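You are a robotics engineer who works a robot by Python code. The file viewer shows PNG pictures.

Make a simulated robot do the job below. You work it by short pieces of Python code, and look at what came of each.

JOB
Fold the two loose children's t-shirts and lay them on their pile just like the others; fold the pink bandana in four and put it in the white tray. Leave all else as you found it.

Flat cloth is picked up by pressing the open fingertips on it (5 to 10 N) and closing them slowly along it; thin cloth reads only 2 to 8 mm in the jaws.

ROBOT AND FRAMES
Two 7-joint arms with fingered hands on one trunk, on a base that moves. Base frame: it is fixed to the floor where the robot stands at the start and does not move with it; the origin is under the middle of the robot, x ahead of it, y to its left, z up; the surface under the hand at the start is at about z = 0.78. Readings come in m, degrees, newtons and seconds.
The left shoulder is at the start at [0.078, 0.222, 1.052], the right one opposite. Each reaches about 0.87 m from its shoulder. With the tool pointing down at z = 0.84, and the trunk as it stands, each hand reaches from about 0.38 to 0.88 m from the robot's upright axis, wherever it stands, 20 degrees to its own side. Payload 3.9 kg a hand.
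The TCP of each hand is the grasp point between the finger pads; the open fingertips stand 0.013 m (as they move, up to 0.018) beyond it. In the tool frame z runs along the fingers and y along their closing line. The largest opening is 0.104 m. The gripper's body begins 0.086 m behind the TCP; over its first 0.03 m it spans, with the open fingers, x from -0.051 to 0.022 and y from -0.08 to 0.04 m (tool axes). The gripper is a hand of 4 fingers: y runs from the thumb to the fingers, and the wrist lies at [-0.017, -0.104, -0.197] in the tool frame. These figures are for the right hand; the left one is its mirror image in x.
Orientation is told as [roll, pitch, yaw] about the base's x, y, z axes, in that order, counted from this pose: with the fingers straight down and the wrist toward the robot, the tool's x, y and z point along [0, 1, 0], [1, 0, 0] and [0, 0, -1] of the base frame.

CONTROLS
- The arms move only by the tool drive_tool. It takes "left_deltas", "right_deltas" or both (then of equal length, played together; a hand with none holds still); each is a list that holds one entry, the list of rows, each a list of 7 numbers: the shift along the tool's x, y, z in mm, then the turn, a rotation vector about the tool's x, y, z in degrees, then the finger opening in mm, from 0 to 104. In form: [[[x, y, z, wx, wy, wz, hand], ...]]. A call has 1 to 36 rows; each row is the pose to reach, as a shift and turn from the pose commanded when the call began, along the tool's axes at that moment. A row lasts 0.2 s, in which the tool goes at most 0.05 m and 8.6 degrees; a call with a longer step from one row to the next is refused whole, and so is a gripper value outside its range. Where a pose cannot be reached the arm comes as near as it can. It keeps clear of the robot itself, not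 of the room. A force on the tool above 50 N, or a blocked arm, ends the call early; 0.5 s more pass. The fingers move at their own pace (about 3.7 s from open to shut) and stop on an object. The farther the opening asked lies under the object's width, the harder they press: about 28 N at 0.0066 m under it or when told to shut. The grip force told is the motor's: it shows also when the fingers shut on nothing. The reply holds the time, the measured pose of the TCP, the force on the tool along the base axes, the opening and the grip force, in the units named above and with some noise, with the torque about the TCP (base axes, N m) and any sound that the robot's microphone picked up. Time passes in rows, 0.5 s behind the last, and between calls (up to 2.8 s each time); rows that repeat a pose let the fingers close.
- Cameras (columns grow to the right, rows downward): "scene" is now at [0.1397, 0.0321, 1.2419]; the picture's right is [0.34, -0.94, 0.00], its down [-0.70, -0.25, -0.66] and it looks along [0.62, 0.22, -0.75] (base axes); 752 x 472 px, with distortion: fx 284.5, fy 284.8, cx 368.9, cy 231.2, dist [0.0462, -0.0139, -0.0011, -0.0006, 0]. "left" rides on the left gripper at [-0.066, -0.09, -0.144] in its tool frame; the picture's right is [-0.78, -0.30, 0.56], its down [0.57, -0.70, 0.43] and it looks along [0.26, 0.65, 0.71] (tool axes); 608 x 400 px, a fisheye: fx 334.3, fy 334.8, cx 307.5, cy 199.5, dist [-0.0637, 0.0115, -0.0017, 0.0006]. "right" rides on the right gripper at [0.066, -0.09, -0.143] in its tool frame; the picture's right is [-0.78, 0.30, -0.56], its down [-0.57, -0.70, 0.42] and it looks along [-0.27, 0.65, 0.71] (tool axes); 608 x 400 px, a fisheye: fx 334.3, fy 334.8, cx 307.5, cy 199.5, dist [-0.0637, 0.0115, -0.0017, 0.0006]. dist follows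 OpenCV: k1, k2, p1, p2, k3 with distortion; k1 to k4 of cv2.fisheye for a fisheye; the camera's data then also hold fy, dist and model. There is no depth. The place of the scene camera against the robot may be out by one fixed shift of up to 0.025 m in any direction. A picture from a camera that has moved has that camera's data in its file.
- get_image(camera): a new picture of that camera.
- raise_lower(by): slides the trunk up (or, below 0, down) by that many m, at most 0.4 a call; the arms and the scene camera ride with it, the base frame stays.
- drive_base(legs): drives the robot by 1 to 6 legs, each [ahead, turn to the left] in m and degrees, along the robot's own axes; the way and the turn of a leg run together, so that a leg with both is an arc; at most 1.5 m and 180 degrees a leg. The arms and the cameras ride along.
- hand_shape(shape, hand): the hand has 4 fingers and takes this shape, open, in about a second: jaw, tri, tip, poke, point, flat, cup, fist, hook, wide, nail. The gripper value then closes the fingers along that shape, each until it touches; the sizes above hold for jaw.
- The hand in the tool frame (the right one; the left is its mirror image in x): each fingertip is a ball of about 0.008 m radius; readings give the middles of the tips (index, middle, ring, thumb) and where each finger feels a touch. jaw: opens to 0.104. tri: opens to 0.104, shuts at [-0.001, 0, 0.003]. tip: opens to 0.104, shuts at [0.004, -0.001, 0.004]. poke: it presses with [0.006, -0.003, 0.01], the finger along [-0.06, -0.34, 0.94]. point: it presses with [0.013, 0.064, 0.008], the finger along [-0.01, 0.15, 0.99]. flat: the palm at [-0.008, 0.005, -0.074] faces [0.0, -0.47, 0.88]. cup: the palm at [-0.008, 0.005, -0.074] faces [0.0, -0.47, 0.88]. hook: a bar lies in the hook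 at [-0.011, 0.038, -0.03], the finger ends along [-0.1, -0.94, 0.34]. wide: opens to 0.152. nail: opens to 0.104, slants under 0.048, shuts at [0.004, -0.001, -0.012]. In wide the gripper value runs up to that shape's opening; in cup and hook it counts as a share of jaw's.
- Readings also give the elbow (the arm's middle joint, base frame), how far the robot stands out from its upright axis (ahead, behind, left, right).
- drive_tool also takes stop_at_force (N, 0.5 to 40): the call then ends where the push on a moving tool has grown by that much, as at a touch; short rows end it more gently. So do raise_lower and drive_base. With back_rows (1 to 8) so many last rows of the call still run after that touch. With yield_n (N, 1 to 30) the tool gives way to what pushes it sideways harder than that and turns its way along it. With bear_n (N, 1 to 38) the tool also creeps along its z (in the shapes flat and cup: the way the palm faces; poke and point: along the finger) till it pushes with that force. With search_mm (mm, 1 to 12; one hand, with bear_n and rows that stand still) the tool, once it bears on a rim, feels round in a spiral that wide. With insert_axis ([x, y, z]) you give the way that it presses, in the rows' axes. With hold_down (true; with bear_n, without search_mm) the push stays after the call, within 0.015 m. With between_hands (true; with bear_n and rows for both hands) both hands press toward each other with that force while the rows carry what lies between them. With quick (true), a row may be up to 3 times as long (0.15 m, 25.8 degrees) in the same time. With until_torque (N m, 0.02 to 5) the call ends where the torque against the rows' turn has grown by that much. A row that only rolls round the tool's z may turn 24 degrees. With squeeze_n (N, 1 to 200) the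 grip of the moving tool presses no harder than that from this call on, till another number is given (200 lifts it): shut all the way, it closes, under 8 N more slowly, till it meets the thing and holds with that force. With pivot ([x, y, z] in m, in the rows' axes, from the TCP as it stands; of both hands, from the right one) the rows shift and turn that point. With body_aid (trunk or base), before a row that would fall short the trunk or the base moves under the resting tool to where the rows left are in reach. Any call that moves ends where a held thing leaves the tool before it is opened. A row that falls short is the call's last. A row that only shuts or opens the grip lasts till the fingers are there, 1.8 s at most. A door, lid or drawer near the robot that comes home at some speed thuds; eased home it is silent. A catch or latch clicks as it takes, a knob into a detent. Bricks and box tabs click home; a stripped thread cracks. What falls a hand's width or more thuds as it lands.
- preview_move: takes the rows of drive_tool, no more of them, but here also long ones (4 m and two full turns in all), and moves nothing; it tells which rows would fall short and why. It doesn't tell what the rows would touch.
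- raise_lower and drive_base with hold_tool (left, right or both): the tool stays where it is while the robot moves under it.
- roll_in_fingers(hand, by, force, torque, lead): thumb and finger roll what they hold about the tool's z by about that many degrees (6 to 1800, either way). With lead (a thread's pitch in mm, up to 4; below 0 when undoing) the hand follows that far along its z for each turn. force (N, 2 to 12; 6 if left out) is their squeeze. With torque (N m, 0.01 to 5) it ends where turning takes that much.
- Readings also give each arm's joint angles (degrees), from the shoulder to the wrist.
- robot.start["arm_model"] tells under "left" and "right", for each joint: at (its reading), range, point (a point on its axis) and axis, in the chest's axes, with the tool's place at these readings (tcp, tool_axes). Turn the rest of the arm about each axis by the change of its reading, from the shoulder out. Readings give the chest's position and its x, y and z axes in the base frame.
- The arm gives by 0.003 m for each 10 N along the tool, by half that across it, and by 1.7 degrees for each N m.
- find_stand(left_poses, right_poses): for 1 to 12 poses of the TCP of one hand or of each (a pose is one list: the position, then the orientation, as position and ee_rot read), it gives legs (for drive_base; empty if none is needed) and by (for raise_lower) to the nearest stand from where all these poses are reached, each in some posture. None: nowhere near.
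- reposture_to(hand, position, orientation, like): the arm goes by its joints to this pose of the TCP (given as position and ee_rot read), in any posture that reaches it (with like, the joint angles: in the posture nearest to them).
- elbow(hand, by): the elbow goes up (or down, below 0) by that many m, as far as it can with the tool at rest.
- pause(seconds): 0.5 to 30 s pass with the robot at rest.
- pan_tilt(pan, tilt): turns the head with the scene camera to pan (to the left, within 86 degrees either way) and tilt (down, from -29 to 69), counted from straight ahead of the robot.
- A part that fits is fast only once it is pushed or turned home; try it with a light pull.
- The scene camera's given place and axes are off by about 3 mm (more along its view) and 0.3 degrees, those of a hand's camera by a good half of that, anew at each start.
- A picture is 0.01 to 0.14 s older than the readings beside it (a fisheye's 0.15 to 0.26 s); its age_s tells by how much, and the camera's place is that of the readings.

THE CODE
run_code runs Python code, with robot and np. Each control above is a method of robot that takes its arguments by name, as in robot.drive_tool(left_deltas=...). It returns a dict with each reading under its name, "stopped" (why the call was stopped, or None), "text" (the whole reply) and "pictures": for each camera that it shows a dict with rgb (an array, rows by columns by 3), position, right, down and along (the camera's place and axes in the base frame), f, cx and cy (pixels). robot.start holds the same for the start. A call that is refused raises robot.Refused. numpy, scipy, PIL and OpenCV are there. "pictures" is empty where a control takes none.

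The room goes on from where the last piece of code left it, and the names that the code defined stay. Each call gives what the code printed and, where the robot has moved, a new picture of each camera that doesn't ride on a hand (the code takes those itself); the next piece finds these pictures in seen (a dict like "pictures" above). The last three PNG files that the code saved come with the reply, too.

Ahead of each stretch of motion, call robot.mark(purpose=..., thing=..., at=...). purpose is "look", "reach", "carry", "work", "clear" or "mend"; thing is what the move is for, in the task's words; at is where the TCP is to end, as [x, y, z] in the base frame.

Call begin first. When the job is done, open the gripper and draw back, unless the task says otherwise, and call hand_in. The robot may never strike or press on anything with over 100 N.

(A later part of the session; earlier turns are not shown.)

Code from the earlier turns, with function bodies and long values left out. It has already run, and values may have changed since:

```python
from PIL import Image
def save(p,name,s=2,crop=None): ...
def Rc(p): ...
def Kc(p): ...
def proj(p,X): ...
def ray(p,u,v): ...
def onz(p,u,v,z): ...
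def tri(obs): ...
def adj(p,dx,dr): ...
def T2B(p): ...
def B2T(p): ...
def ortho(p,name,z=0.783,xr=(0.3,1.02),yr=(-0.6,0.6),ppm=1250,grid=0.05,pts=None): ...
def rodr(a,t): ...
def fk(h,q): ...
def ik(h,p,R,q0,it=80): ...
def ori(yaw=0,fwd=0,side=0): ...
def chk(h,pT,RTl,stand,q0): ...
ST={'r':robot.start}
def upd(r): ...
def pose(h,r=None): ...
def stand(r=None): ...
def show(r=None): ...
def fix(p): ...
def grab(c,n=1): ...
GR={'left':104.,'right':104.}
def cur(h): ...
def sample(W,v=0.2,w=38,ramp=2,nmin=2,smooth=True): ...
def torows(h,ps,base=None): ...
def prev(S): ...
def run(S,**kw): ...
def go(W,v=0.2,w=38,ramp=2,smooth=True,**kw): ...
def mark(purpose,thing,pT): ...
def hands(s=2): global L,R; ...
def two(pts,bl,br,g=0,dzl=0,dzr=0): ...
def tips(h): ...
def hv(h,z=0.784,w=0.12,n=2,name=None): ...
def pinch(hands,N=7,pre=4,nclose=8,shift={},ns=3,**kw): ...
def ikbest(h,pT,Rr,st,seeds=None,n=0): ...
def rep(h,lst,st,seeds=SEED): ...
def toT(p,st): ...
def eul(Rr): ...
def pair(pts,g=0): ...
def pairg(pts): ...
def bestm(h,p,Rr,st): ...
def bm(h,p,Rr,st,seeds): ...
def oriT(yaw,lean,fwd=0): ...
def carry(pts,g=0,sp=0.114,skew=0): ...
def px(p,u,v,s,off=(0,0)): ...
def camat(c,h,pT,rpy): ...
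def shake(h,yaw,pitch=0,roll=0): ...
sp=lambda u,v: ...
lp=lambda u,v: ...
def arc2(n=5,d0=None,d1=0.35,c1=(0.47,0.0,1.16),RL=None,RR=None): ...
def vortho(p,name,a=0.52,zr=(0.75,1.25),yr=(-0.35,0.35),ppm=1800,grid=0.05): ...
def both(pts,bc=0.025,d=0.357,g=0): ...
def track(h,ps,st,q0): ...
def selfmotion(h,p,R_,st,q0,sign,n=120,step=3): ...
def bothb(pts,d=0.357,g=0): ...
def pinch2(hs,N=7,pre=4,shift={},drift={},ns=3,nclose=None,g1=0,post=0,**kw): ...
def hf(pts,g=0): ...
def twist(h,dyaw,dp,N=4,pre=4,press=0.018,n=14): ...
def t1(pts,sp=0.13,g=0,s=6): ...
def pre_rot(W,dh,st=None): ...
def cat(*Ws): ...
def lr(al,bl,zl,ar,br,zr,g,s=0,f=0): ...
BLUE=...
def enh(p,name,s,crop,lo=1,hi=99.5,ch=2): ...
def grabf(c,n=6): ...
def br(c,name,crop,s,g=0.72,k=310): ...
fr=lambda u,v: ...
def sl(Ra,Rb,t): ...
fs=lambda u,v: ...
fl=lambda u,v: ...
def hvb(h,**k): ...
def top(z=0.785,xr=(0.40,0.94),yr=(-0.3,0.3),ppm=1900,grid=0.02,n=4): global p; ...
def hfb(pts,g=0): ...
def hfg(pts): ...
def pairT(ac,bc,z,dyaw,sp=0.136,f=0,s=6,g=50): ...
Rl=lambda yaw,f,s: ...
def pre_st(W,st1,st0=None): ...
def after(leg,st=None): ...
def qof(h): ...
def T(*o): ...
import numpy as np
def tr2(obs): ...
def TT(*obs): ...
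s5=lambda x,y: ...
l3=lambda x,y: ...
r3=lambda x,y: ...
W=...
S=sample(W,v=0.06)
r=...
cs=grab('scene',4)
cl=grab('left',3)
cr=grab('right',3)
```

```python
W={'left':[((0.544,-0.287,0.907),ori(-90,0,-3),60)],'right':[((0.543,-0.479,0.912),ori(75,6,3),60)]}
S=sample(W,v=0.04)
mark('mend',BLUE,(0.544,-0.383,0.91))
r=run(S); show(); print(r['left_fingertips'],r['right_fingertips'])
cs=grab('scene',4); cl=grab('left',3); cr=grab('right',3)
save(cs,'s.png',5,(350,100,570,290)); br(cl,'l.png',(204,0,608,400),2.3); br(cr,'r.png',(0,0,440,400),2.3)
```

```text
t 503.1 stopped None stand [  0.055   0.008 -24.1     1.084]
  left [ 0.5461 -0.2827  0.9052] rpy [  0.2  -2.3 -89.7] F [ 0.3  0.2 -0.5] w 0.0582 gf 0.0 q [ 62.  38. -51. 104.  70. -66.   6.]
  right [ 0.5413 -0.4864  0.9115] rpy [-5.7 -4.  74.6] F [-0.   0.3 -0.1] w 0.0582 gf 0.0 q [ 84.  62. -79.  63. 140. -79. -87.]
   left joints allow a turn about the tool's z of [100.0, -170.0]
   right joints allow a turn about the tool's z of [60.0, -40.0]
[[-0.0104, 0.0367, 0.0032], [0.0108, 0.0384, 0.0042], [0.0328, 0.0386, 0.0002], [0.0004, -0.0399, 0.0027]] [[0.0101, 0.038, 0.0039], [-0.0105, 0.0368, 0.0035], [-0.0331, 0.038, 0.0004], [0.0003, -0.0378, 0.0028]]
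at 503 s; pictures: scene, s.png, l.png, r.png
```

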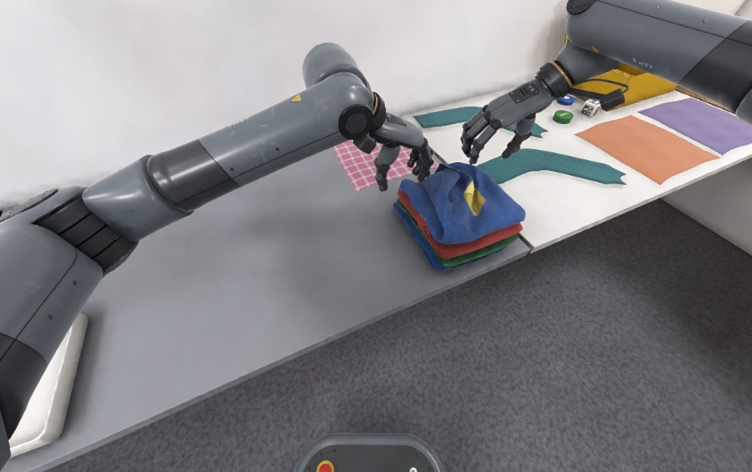

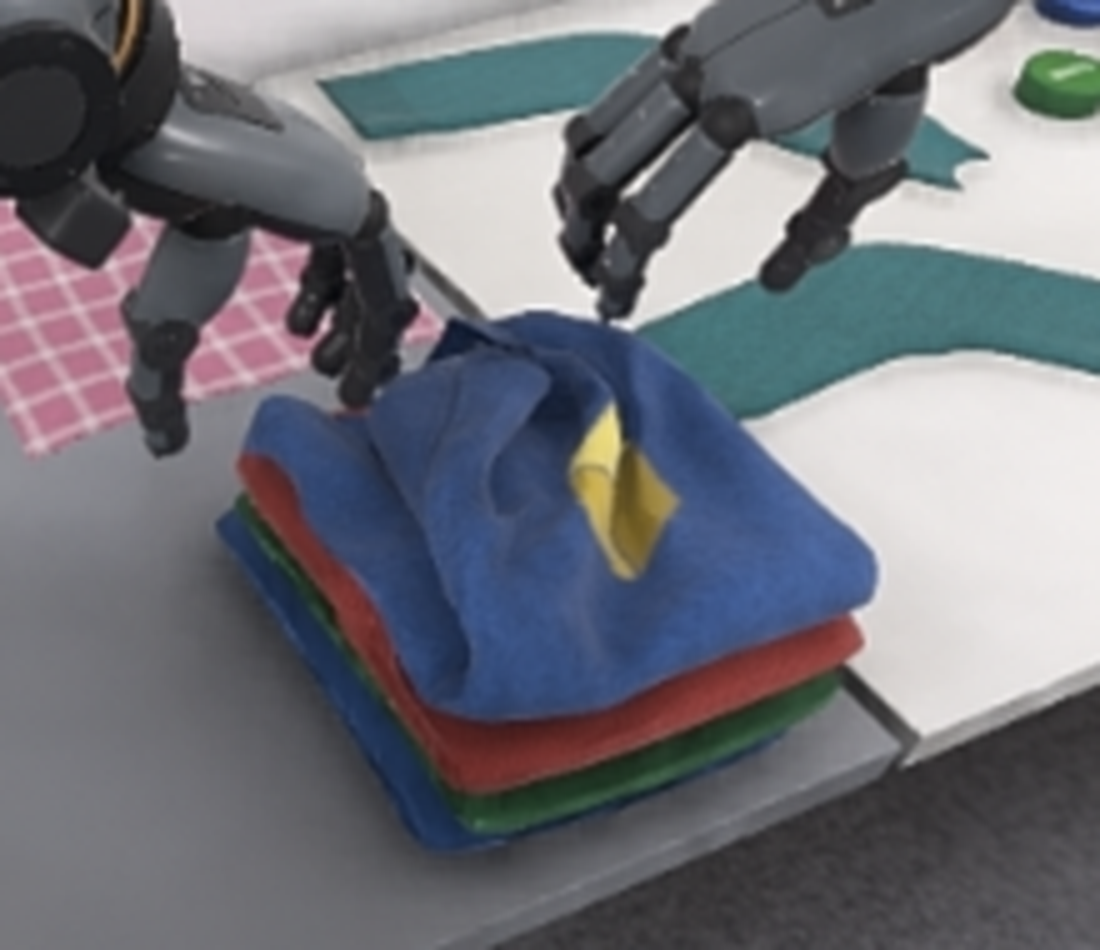

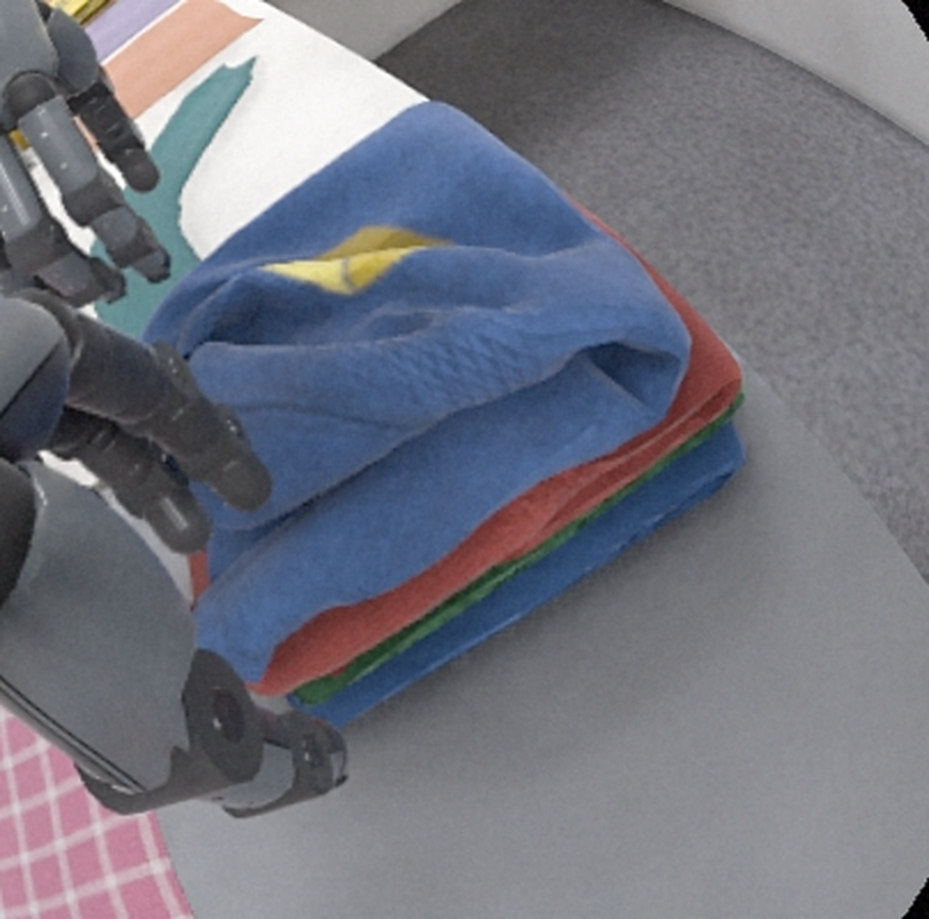

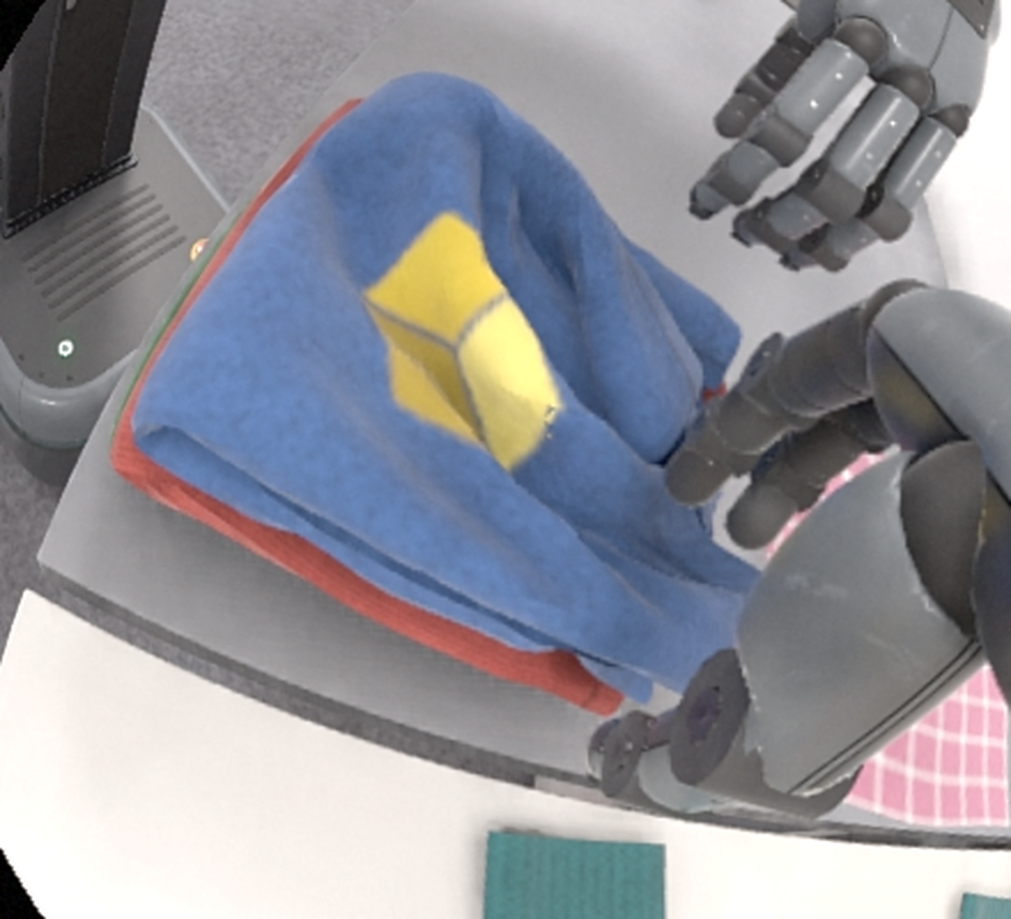

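```python
def enh2(n,g=0.7):
    im=np.array(Image.open(n)).astype(float); Image.fromarray(np.clip((im/255)**g*290,0,255).astype(np.uint8)).save(n)
for c_,n_ in ((cs,'o.png'),(cl,'lo.png'),(cr,'ro.png')):
    ortho(c_,n_,z=0.868,xr=(0.36,0.66),yr=(-0.53,-0.24),ppm=3200,grid=0.02,pts=tips('left')+tips('right')); enh2(n_)
```

```text
at 503 s; pictures: o.png, lo.png, ro.png
```

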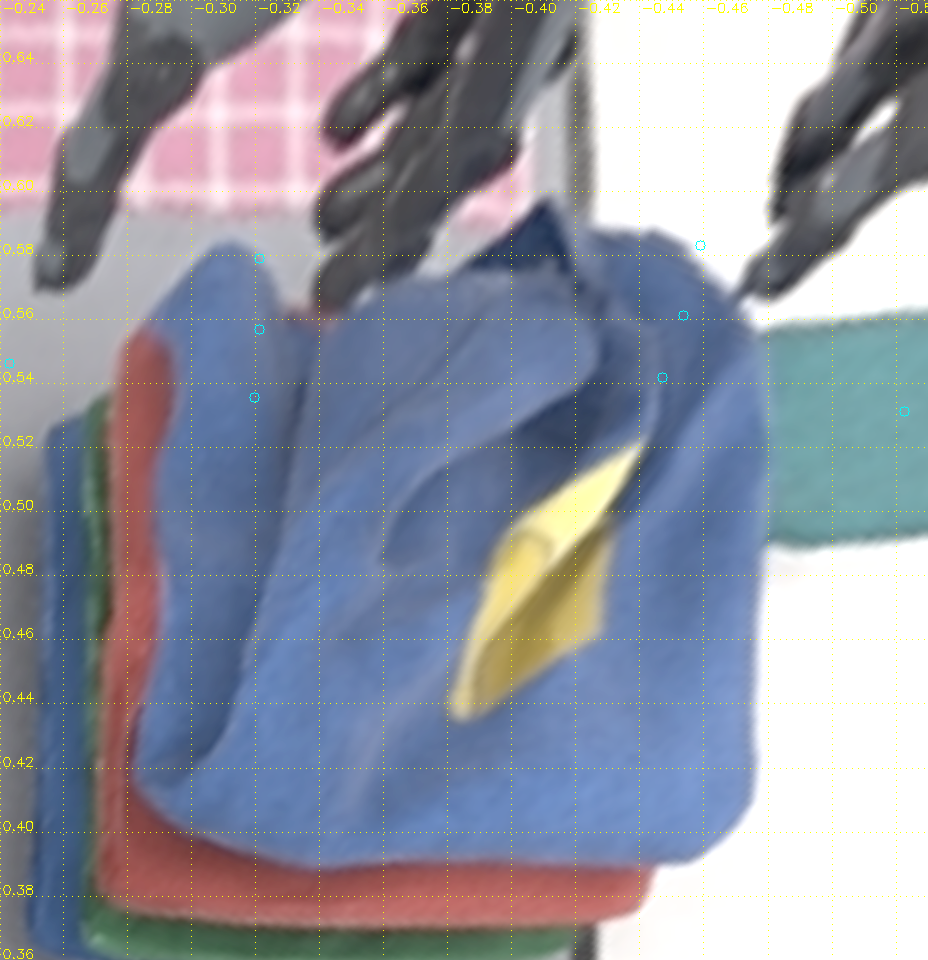

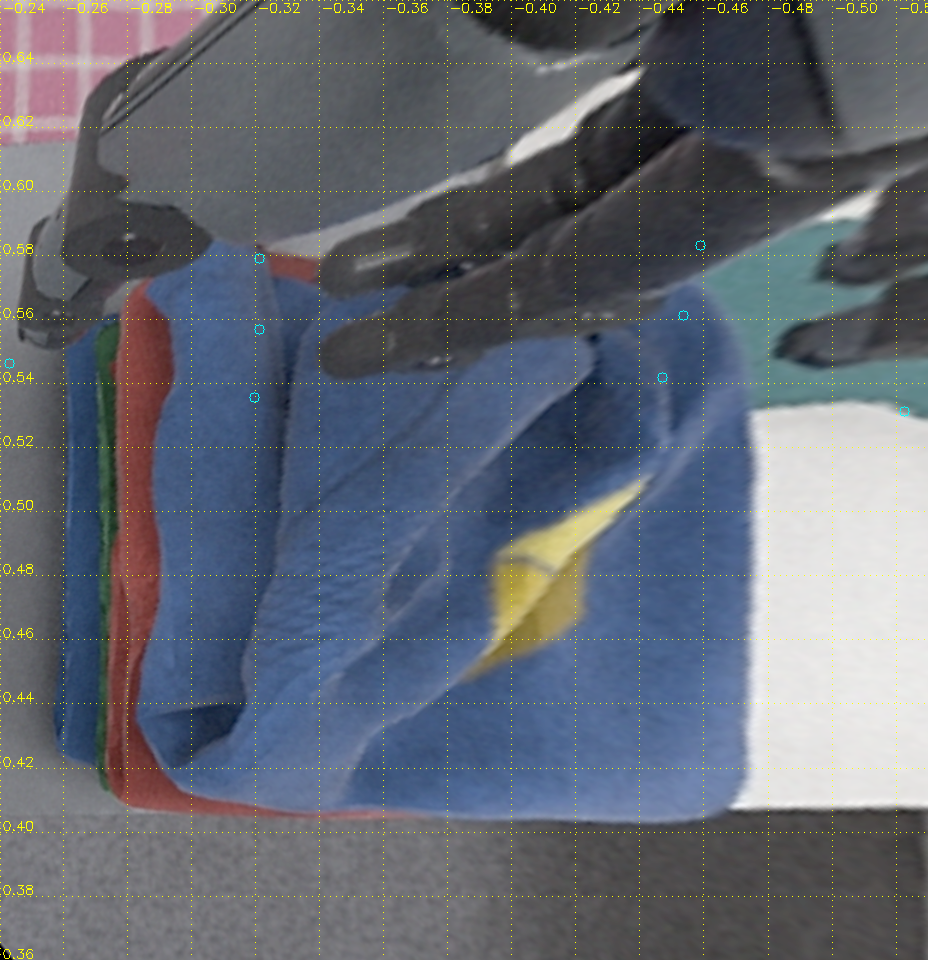

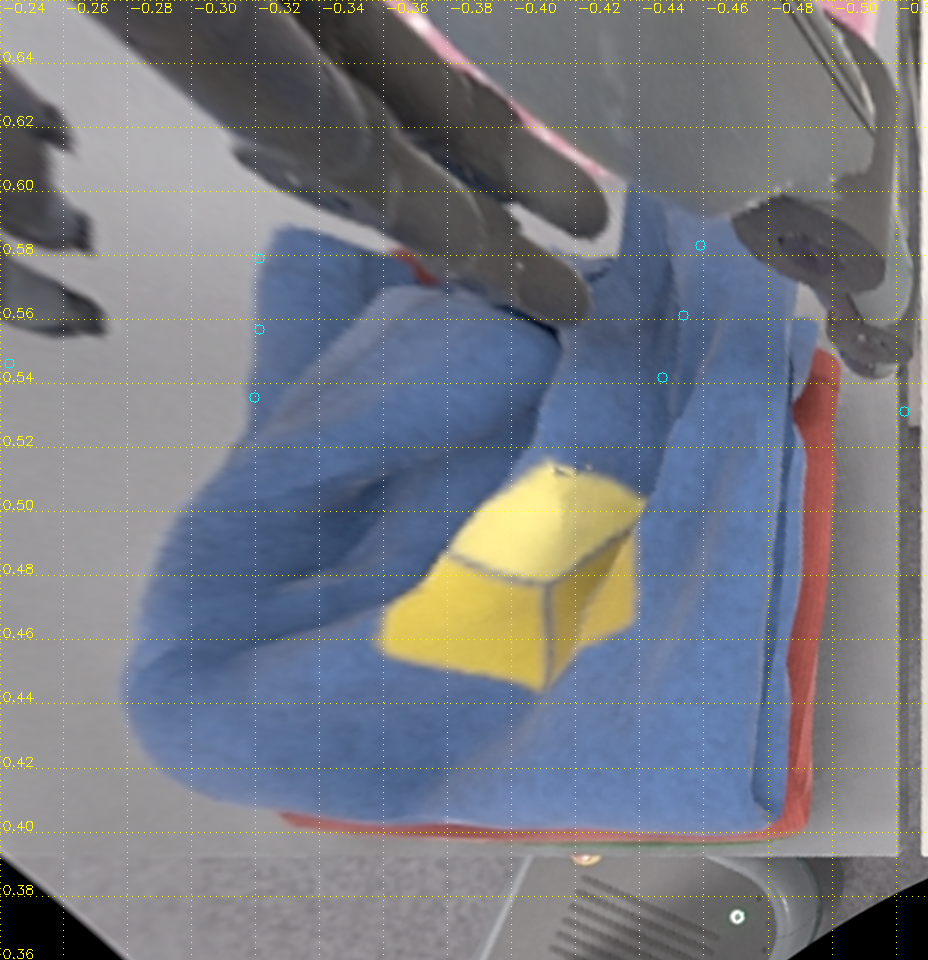

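```python
br(cl,'l.png',(230,130,450,340),4.5); br(cr,'r.png',(200,60,380,260),5); save(cs,'s.png',10,(385,150,485,240)); enh2('s.png')
```

```text
at 503 s; pictures: l.png, r.png, s.png
```

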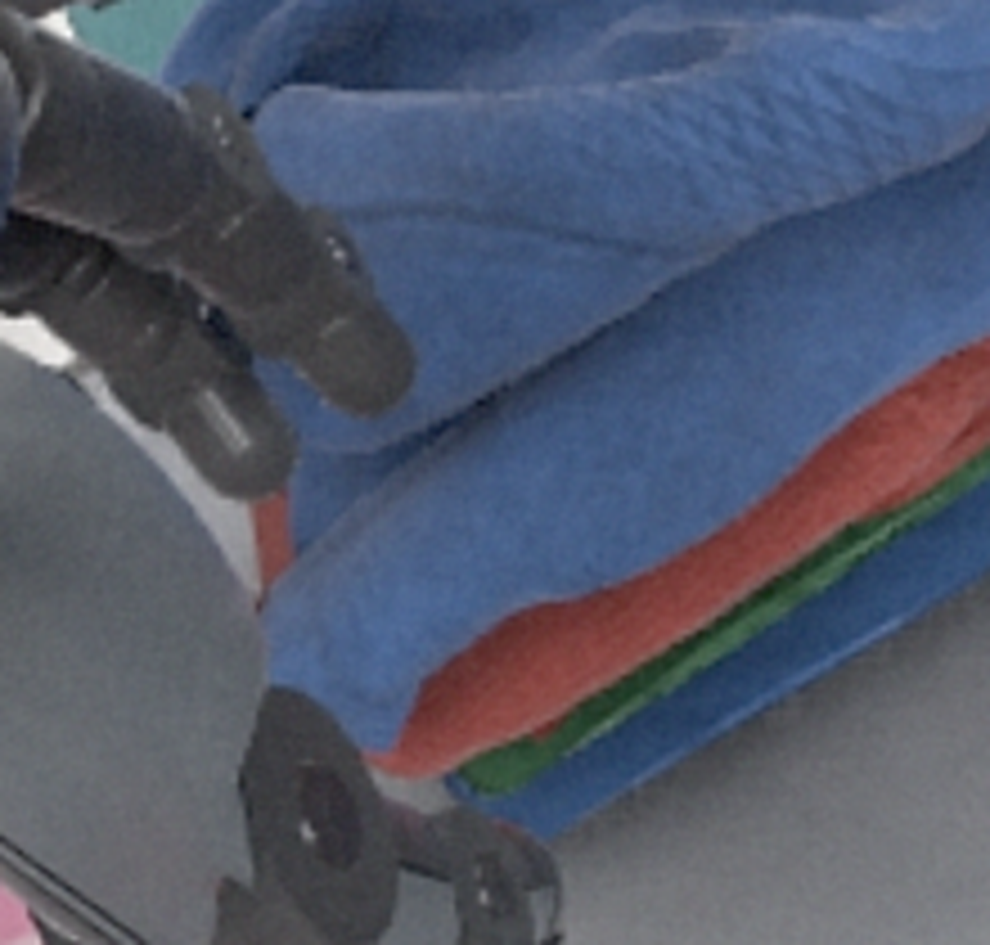

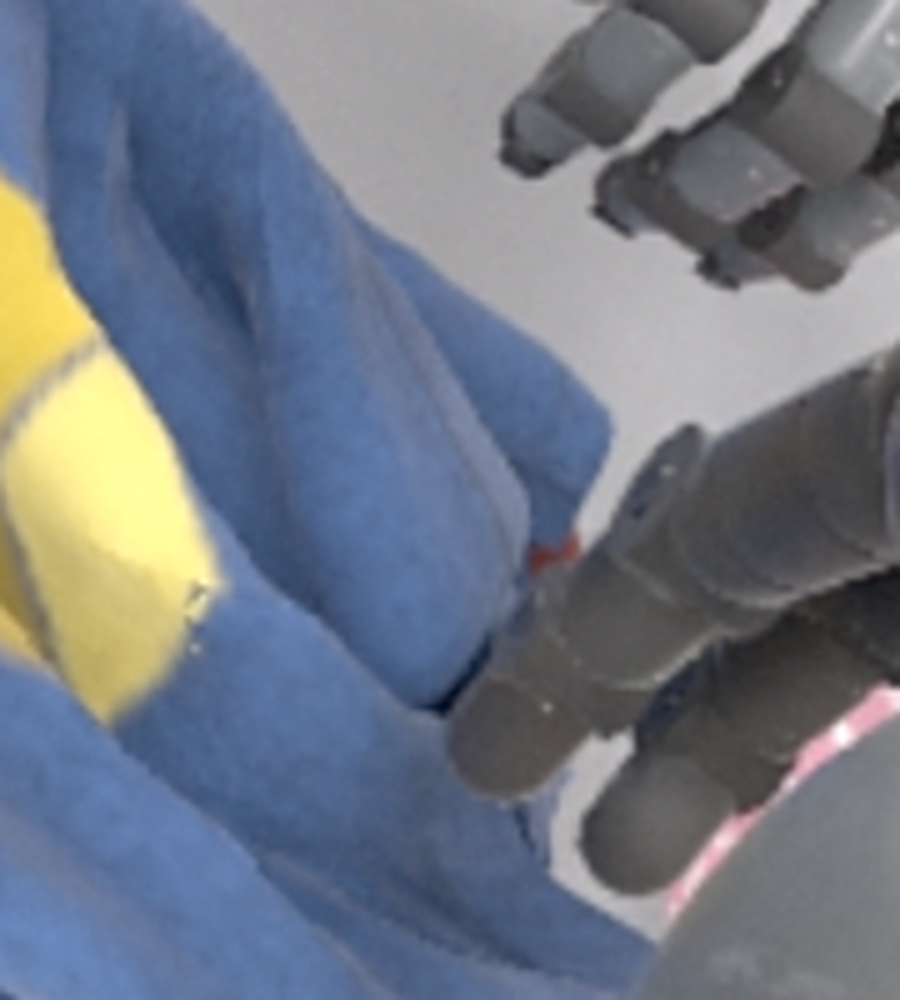

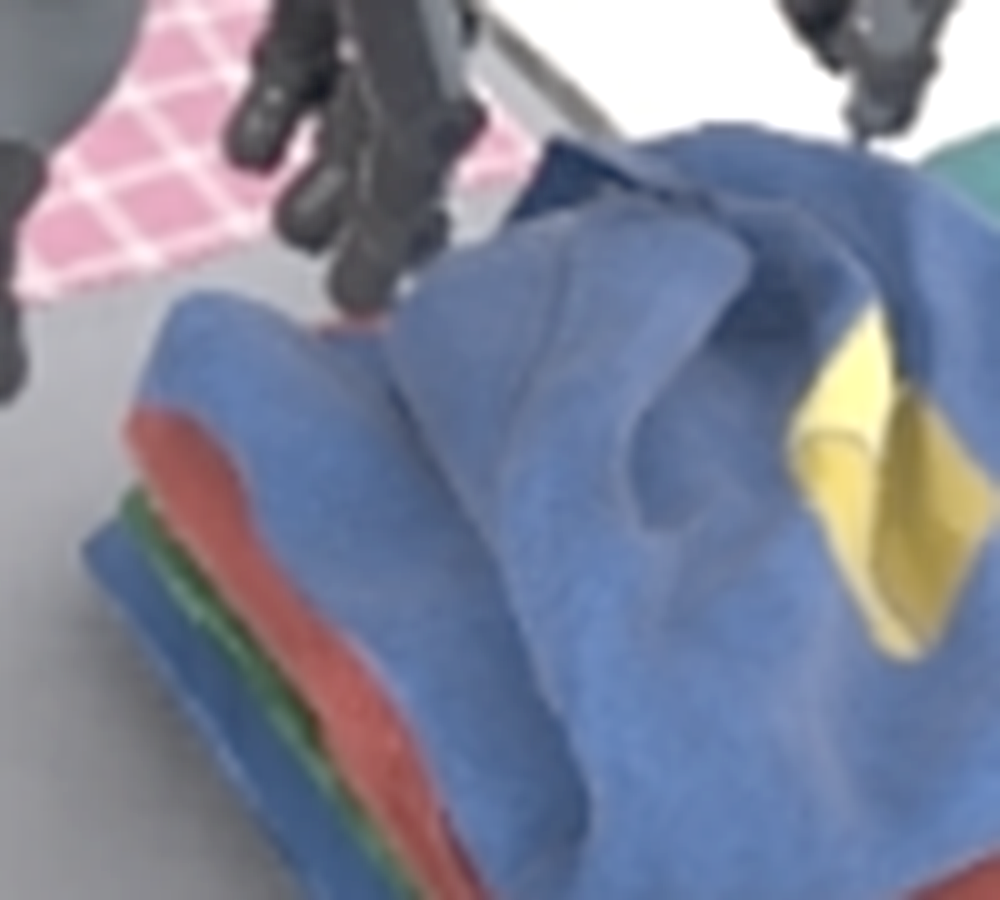

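```python
s10=lambda x,y:(cs,385+x/10,150+y/10); l4=lambda x,y:(cl,230+x/4.5,130+y/4.5); r5=lambda x,y:(cr,200+x/5,60+y/5)
print('shoulder corner',TT(s10(745,255),l4(275,100),r5(420,690)))
print('edge mid',TT(s10(630,460),l4(660,85),r5(265,330)))
print('seam far end',TT(s10(580,215),l4(310,215),r5(510,560)))
print('bend corner',TT(s10(395,320),l4(310,440)))
print('lower ridge tip',TT(s10(205,295),r5(608,420)))
print('seam near end',TT(s10(500,510),l4(700,250)))
print('print top',TT(s10(878,308),r5(222,585),(cl,204+265/2.3,268/2.3)))
print('print bottom',TT(s10(905,660),(cr,365/2.3,295/2.3),(cl,204+447/2.3,243/2.3)))
```

```text
shoulder corner (array([ 0.545, -0.419,  0.873]), [0.0048, 0.0023, 0.0039])
edge mid (array([ 0.497, -0.364,  0.872]), [0.0005, 0.0144, 0.014])
seam far end (array([ 0.555, -0.388,  0.877]), [0.0049, 0.0094, 0.0049])
bend corner (array([ 0.572, -0.358,  0.852]), [0.0004, 0.0004])
lower ridge tip (array([ 0.592, -0.321,  0.86 ]), [0.0024, 0.0024])
seam near end (array([ 0.493, -0.327,  0.874]), [0.0029, 0.0029])
print top (array([ 0.508, -0.425,  0.881]), [0.0022, 0.0025, 0.0025])
print bottom (array([ 0.445, -0.398,  0.854]), [0.0029, 0.0003, 0.0029])
at 503 s; pictures: none, as the robot has not moved
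```

```python
mark('mend',BLUE,(0.52,-0.405,0.90))
r=upd(robot.hand_shape(shape='poke',hand='left')); show(); print(r['left_fingertips'],r['left_grip_width'])
print(np.round(tips('left'),3))
cs=grab('scene',3); save(cs,'s.png',5,(300,60,520,250))
```

```text
t 504.8 stopped None stand [  0.055   0.008 -24.      1.084]
  left [ 0.5462 -0.2826  0.9053] rpy [  0.2  -2.4 -89.7] F [ 0.5  0.3 -0.5] w 0.0 gf 0.0 q [ 62.  38. -51. 104.  70. -66.   6.]
  right [ 0.5414 -0.4864  0.9114] rpy [-5.7 -4.  74.6] F [0.  0.4 0. ] w 0.0582 gf 0.0 q [ 84.  62. -79.  63. 140. -79. -87.]
[[-0.0065, 0.0043, 0.0052], [0.0109, -0.0026, -0.0442], [0.0302, -0.0071, -0.0481], [-0.0121, -0.0013, -0.0373]] 0.0
[[ 0.54  -0.287  0.9  ]
 [ 0.557 -0.278  0.949]
 [ 0.576 -0.273  0.953]
 [ 0.534 -0.28   0.942]]
at 505 s; pictures: scene, s.png
```

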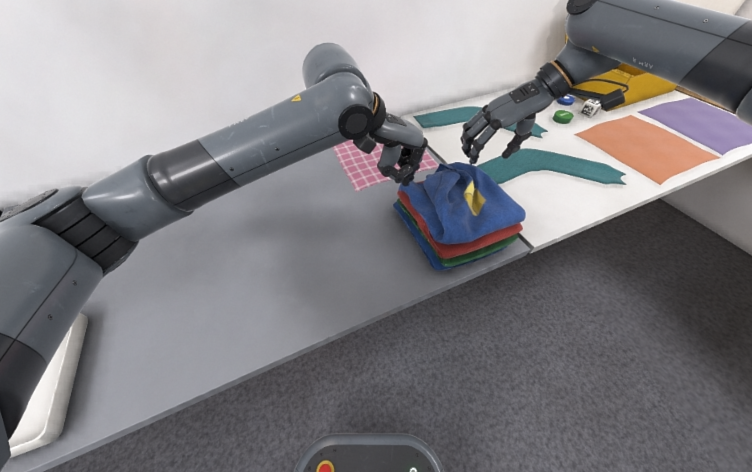

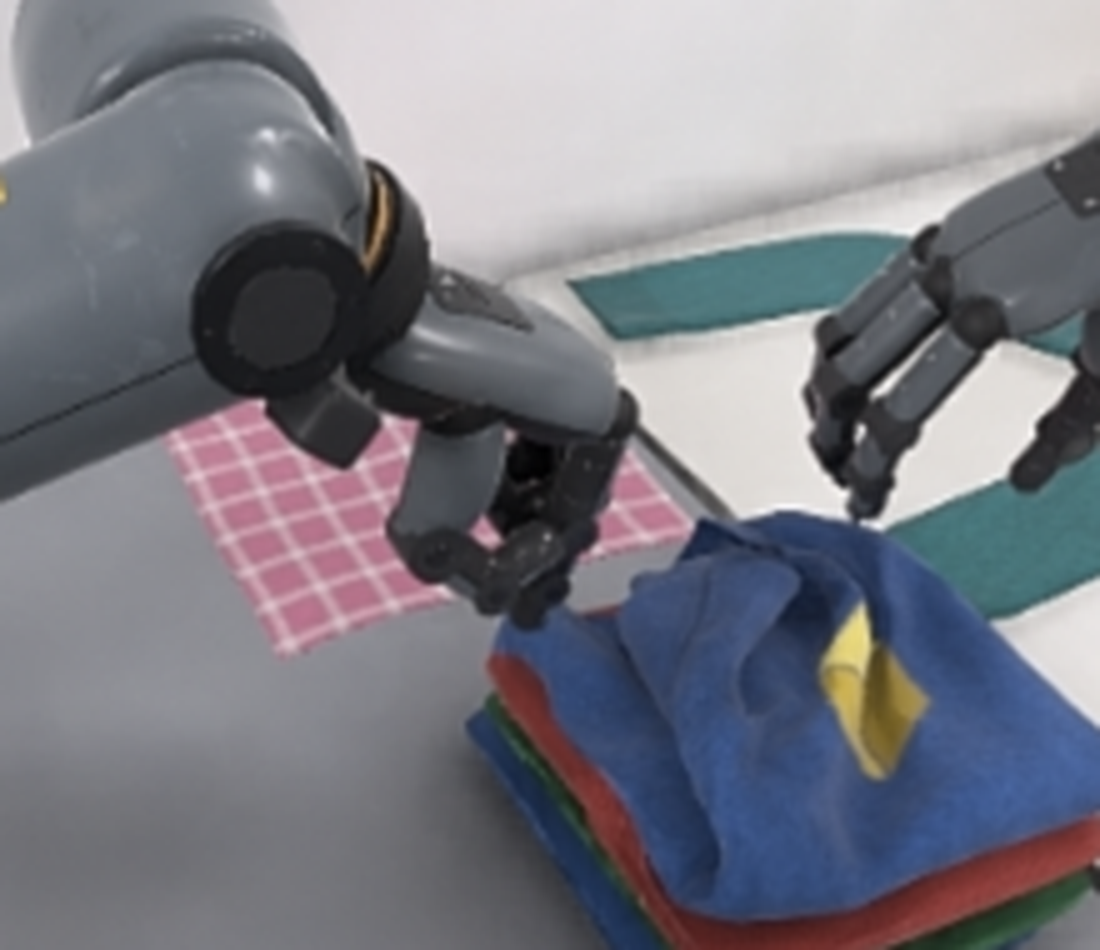

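```python
GR['left']=0.
TIPL=np.array([-0.0065,0.0043,0.0052])
def pk(pt,R_): return (np.array(pt)-R_@TIPL,R_,0)
Rp=ori(-115,0,6)
W={'left':[pk((0.535,-0.335,0.908),ori(-100,0,2)),pk((0.523,-0.406,0.897),Rp)],
   'right':[((0.51,-0.505,0.93),ori(74,5,4),58),((0.48,-0.52,0.94),ori(74,3,6),58)]}
S=sample(W,v=0.09); r=prev(S)
if 'every row' in r['text']:
    r=run(S); show(); print(np.round(tips('left'),3))
    cs=grab('scene',4); cl=grab('left',3); cr=grab('right',3)
    for c_,n_ in ((cl,'lo.png'),(cr,'ro.png')):
        ortho(c_,n_,z=0.872,xr=(0.40,0.62),yr=(-0.50,-0.28),ppm=4000,grid=0.02,pts=tips('left')[:1]); enh2(n_)
    save(cs,'s.png',7,(380,120,540,260)); enh2('s.png')
```

```text
9 rows; every row is in reach
left fingertips at the last pose, as now bent (base frame): [[0.622, -0.227, 0.897], [0.642, -0.227, 0.946], [0.662, -0.225, 0.949], [0.619, -0.225, 0.94]]
right fingertips at the last pose, as now bent (base frame): [[0.605, -0.311, 0.941], [0.626, -0.311, 0.941], [0.648, -0.31, 0.945], [0.617, -0.387, 0.933]]
t 507.1 stopped None stand [  0.055   0.008 -24.1     1.084]
  left [ 0.5313 -0.4056  0.9015] rpy [  -2.5    5.7 -114.8] F [-0.4  0.2 -0.4] w 0.0 gf 0.1 q [ 86.   5. -52.  49.  89. -76. -34.]
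  right [ 0.4803 -0.5203  0.9408] rpy [-1.  -6.3 74.1] F [ 0.3  0.9 -0.1] w 0.0579 gf 0.1 q [ 83.  70. -76.  65. 143. -88. -86.]
   left joints allow a turn about the tool's z of [10.0, -120.0]
   right joints allow a turn about the tool's z of [190.0, -40.0]
[[ 0.525 -0.403  0.898]
 [ 0.542 -0.411  0.946]
 [ 0.562 -0.418  0.954]
 [ 0.526 -0.404  0.941]]
at 507 s; pictures: scene, lo.png, ro.png, s.png
```

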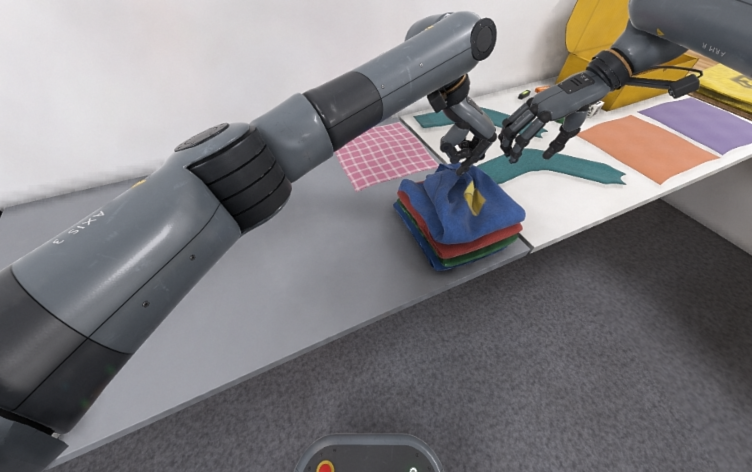

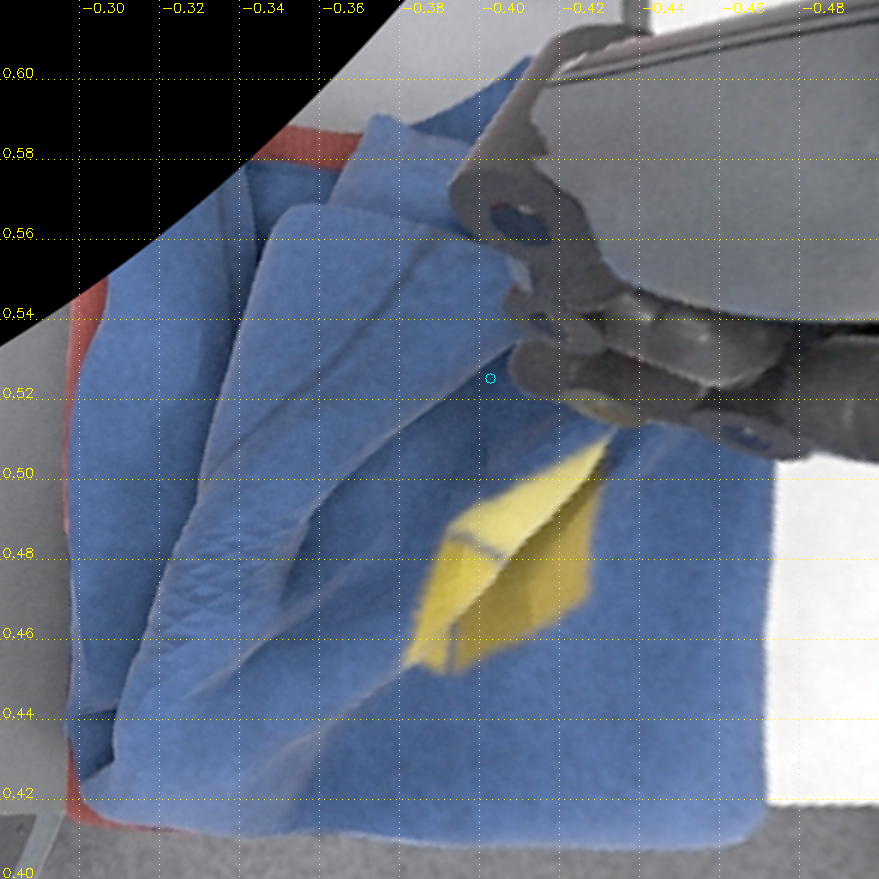

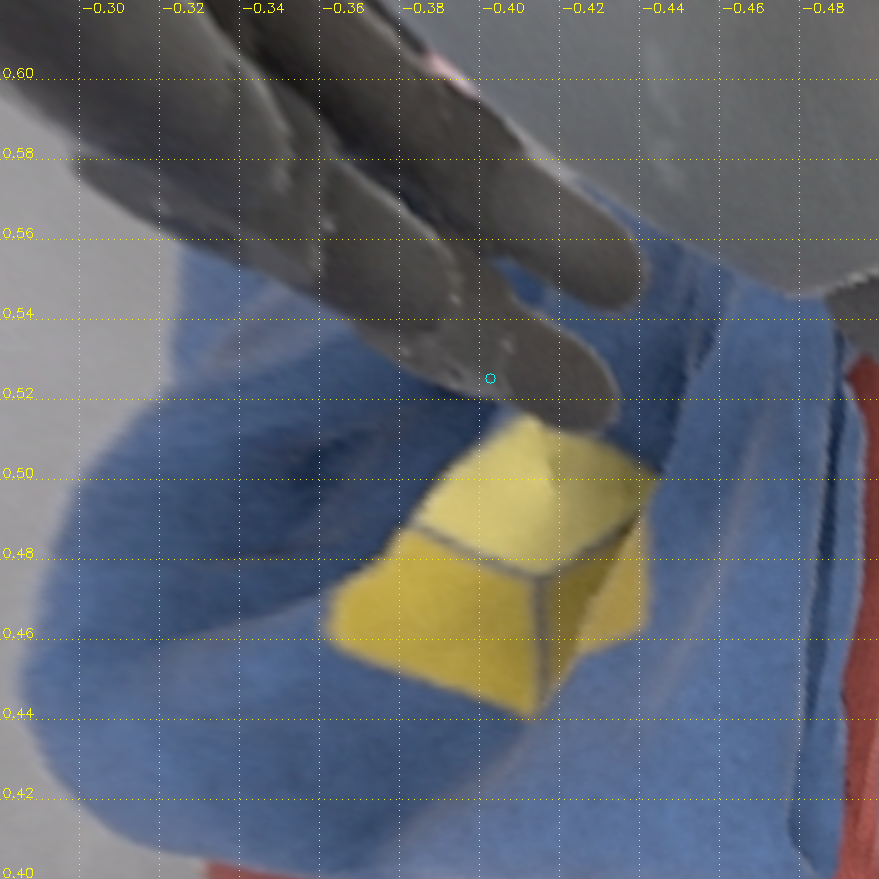

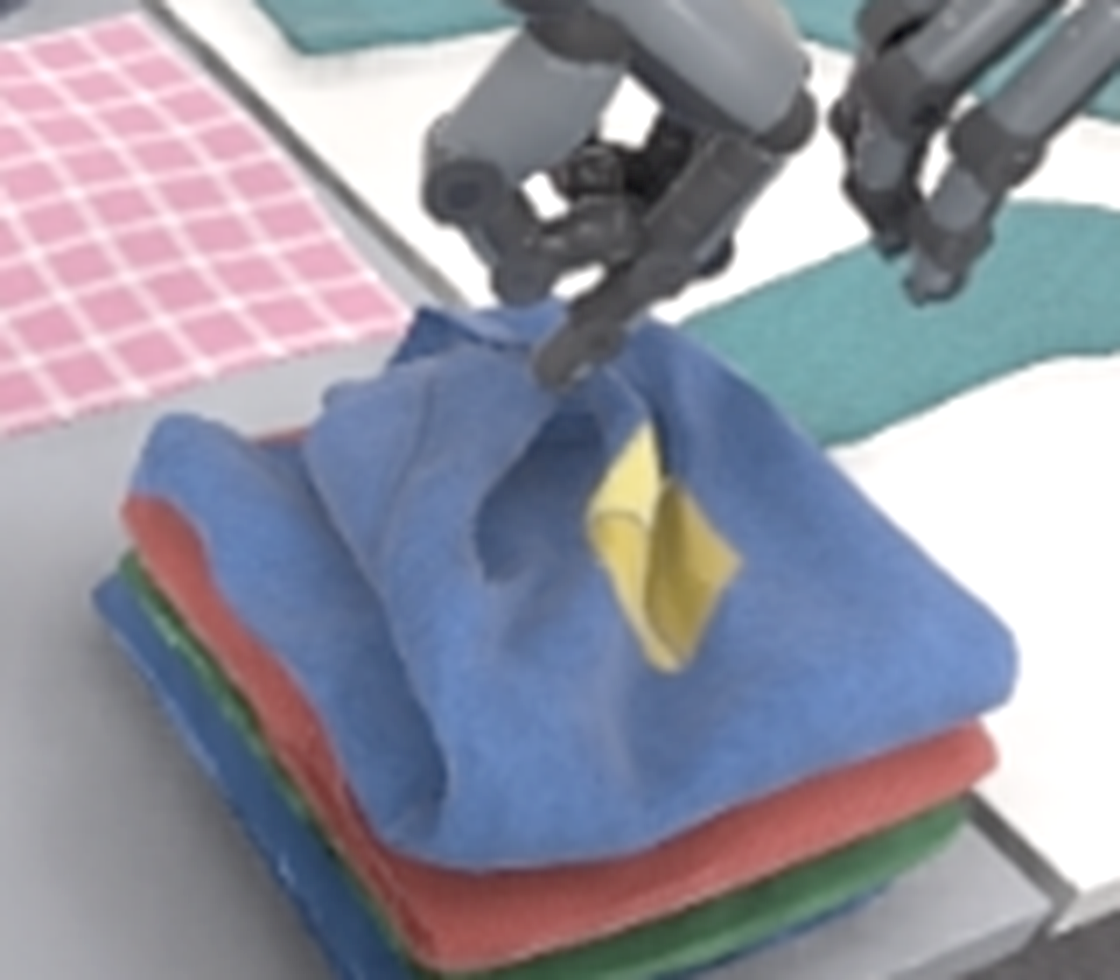

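```python
W={'left':[pk((0.518,-0.410,0.878),Rp),pk((0.520,-0.405,0.867),Rp),pk((0.538,-0.372,0.869),ori(-110,0,4)),pk((0.552,-0.335,0.877),ori(-105,0,0))]}
S=sample(W,v=0.05); r=prev(S)
if 'every row' in r['text']:
    mark('mend',BLUE,(0.557,-0.333,0.882))
    r=run(S); show(); print(np.round(tips('left'),3)[0])
    cs=grab('scene',4); cl=grab('left',3); cr=grab('right',3)
    br(cl,'l.png',(204,0,608,400),2.3); br(cr,'r.png',(0,0,440,400),2.3)
    save(cs,'s.png',7,(380,120,540,260)); enh2('s.png')
```

```text
13 rows; every row is in reach
left fingertips at the last pose, as now bent (base frame): [[0.627, -0.146, 0.88], [0.645, -0.141, 0.928], [0.664, -0.137, 0.937], [0.627, -0.143, 0.923]]
t 510.0 stopped None stand [  0.055   0.008 -24.      1.083]
  left [ 0.5593 -0.3325  0.8823] rpy [  -0.5   -0.1 -105.1] F [ 0.2 -0.2 -0.7] w 0.0 gf 0.1 q [ 70.  26. -53.  82.  83. -68. -19.]
  right [ 0.4805 -0.5202  0.9407] rpy [-1.  -6.3 74.1] F [-0.2  0.3  0. ] w 0.0579 gf 0.0 q [ 85.  70. -79.  64. 144. -88. -87.]
   left joints allow a turn about the tool's z of [50.0, -160.0]
[ 0.553 -0.331  0.879]
at 510 s; pictures: scene, l.png, r.png, s.png
```

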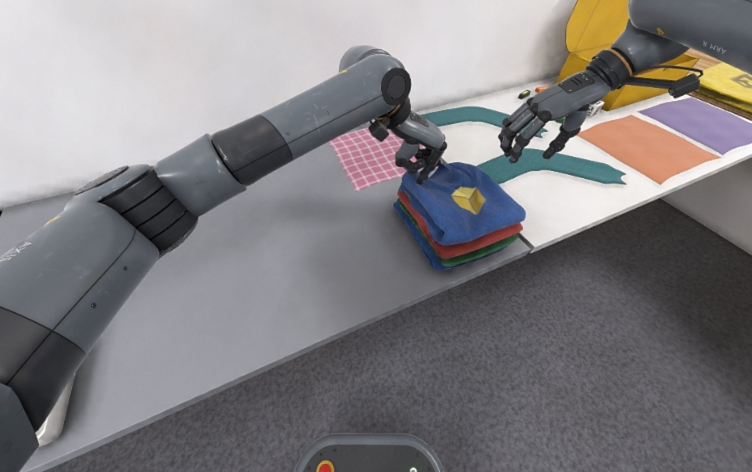

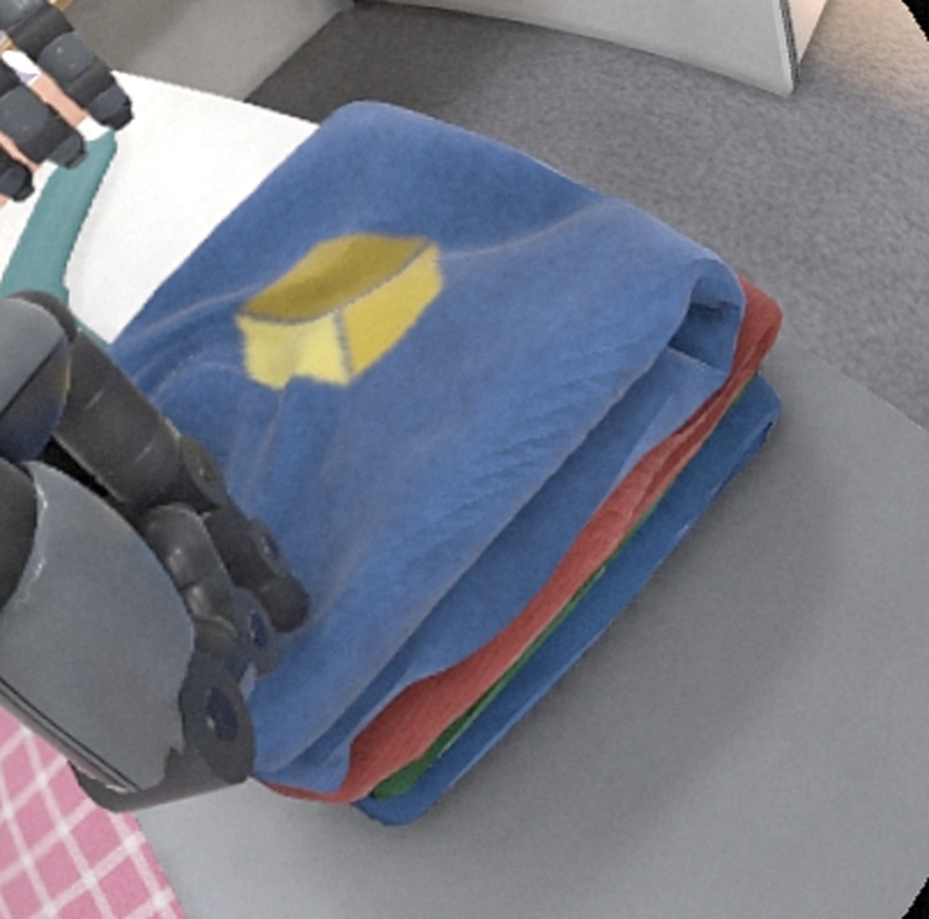

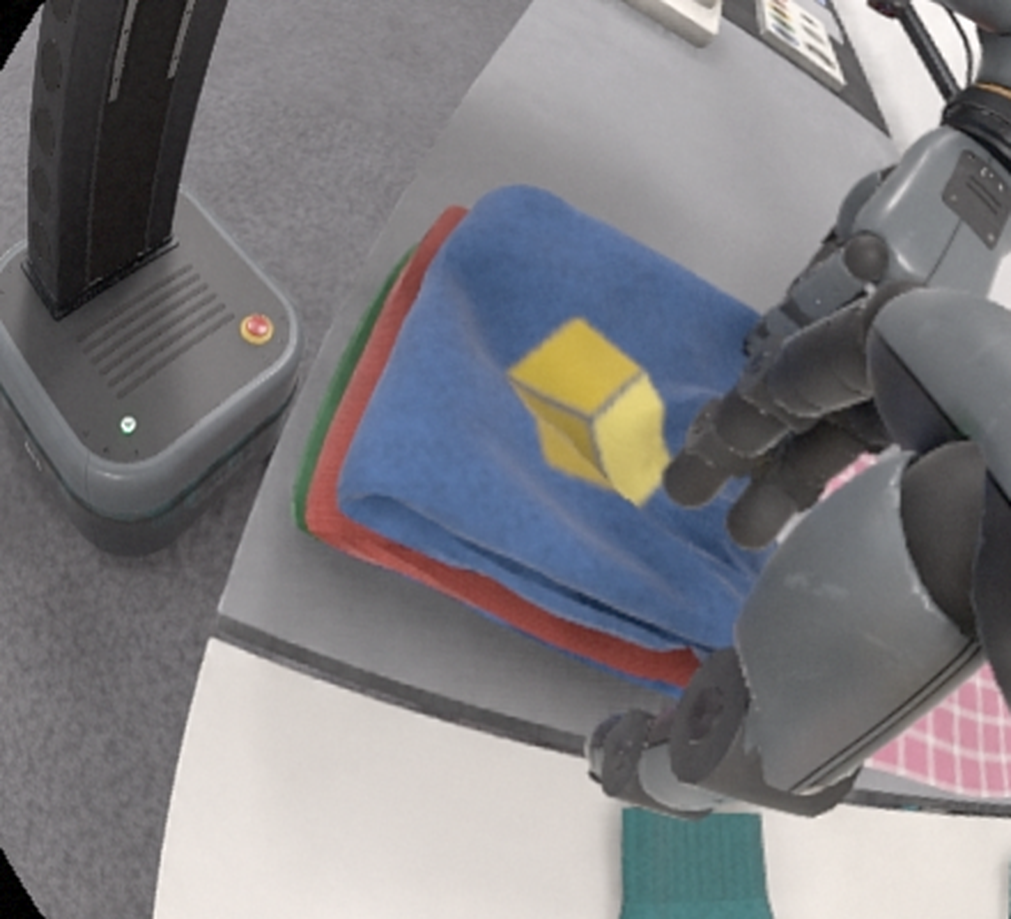

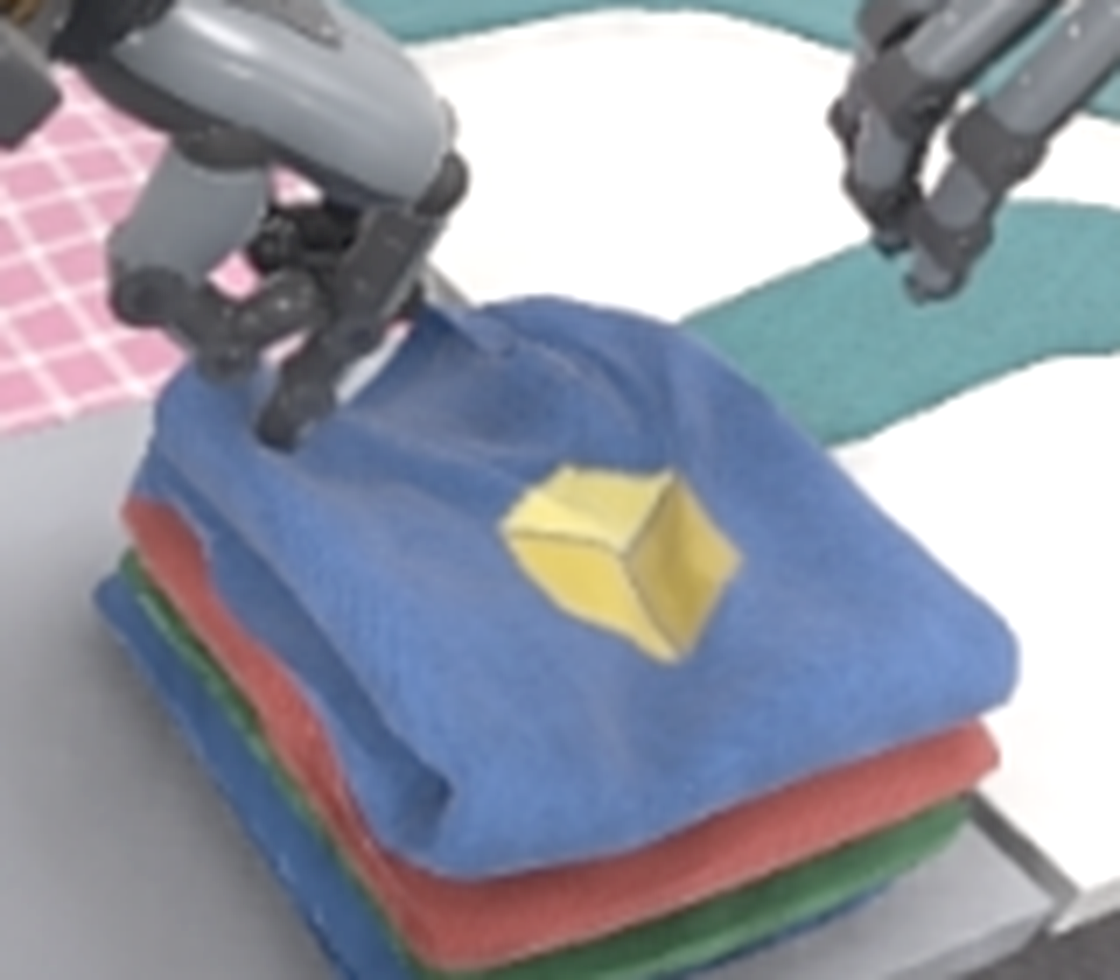

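```python
for c_,n_ in ((cs,'o.png'),(cl,'lo.png'),(cr,'ro.png')):
    ortho(c_,n_,z=0.868,xr=(0.36,0.66),yr=(-0.53,-0.24),ppm=3000,grid=0.02,pts=tips('left')[:1]); enh2(n_)
```

```text
at 510 s; pictures: o.png, lo.png, ro.png
```

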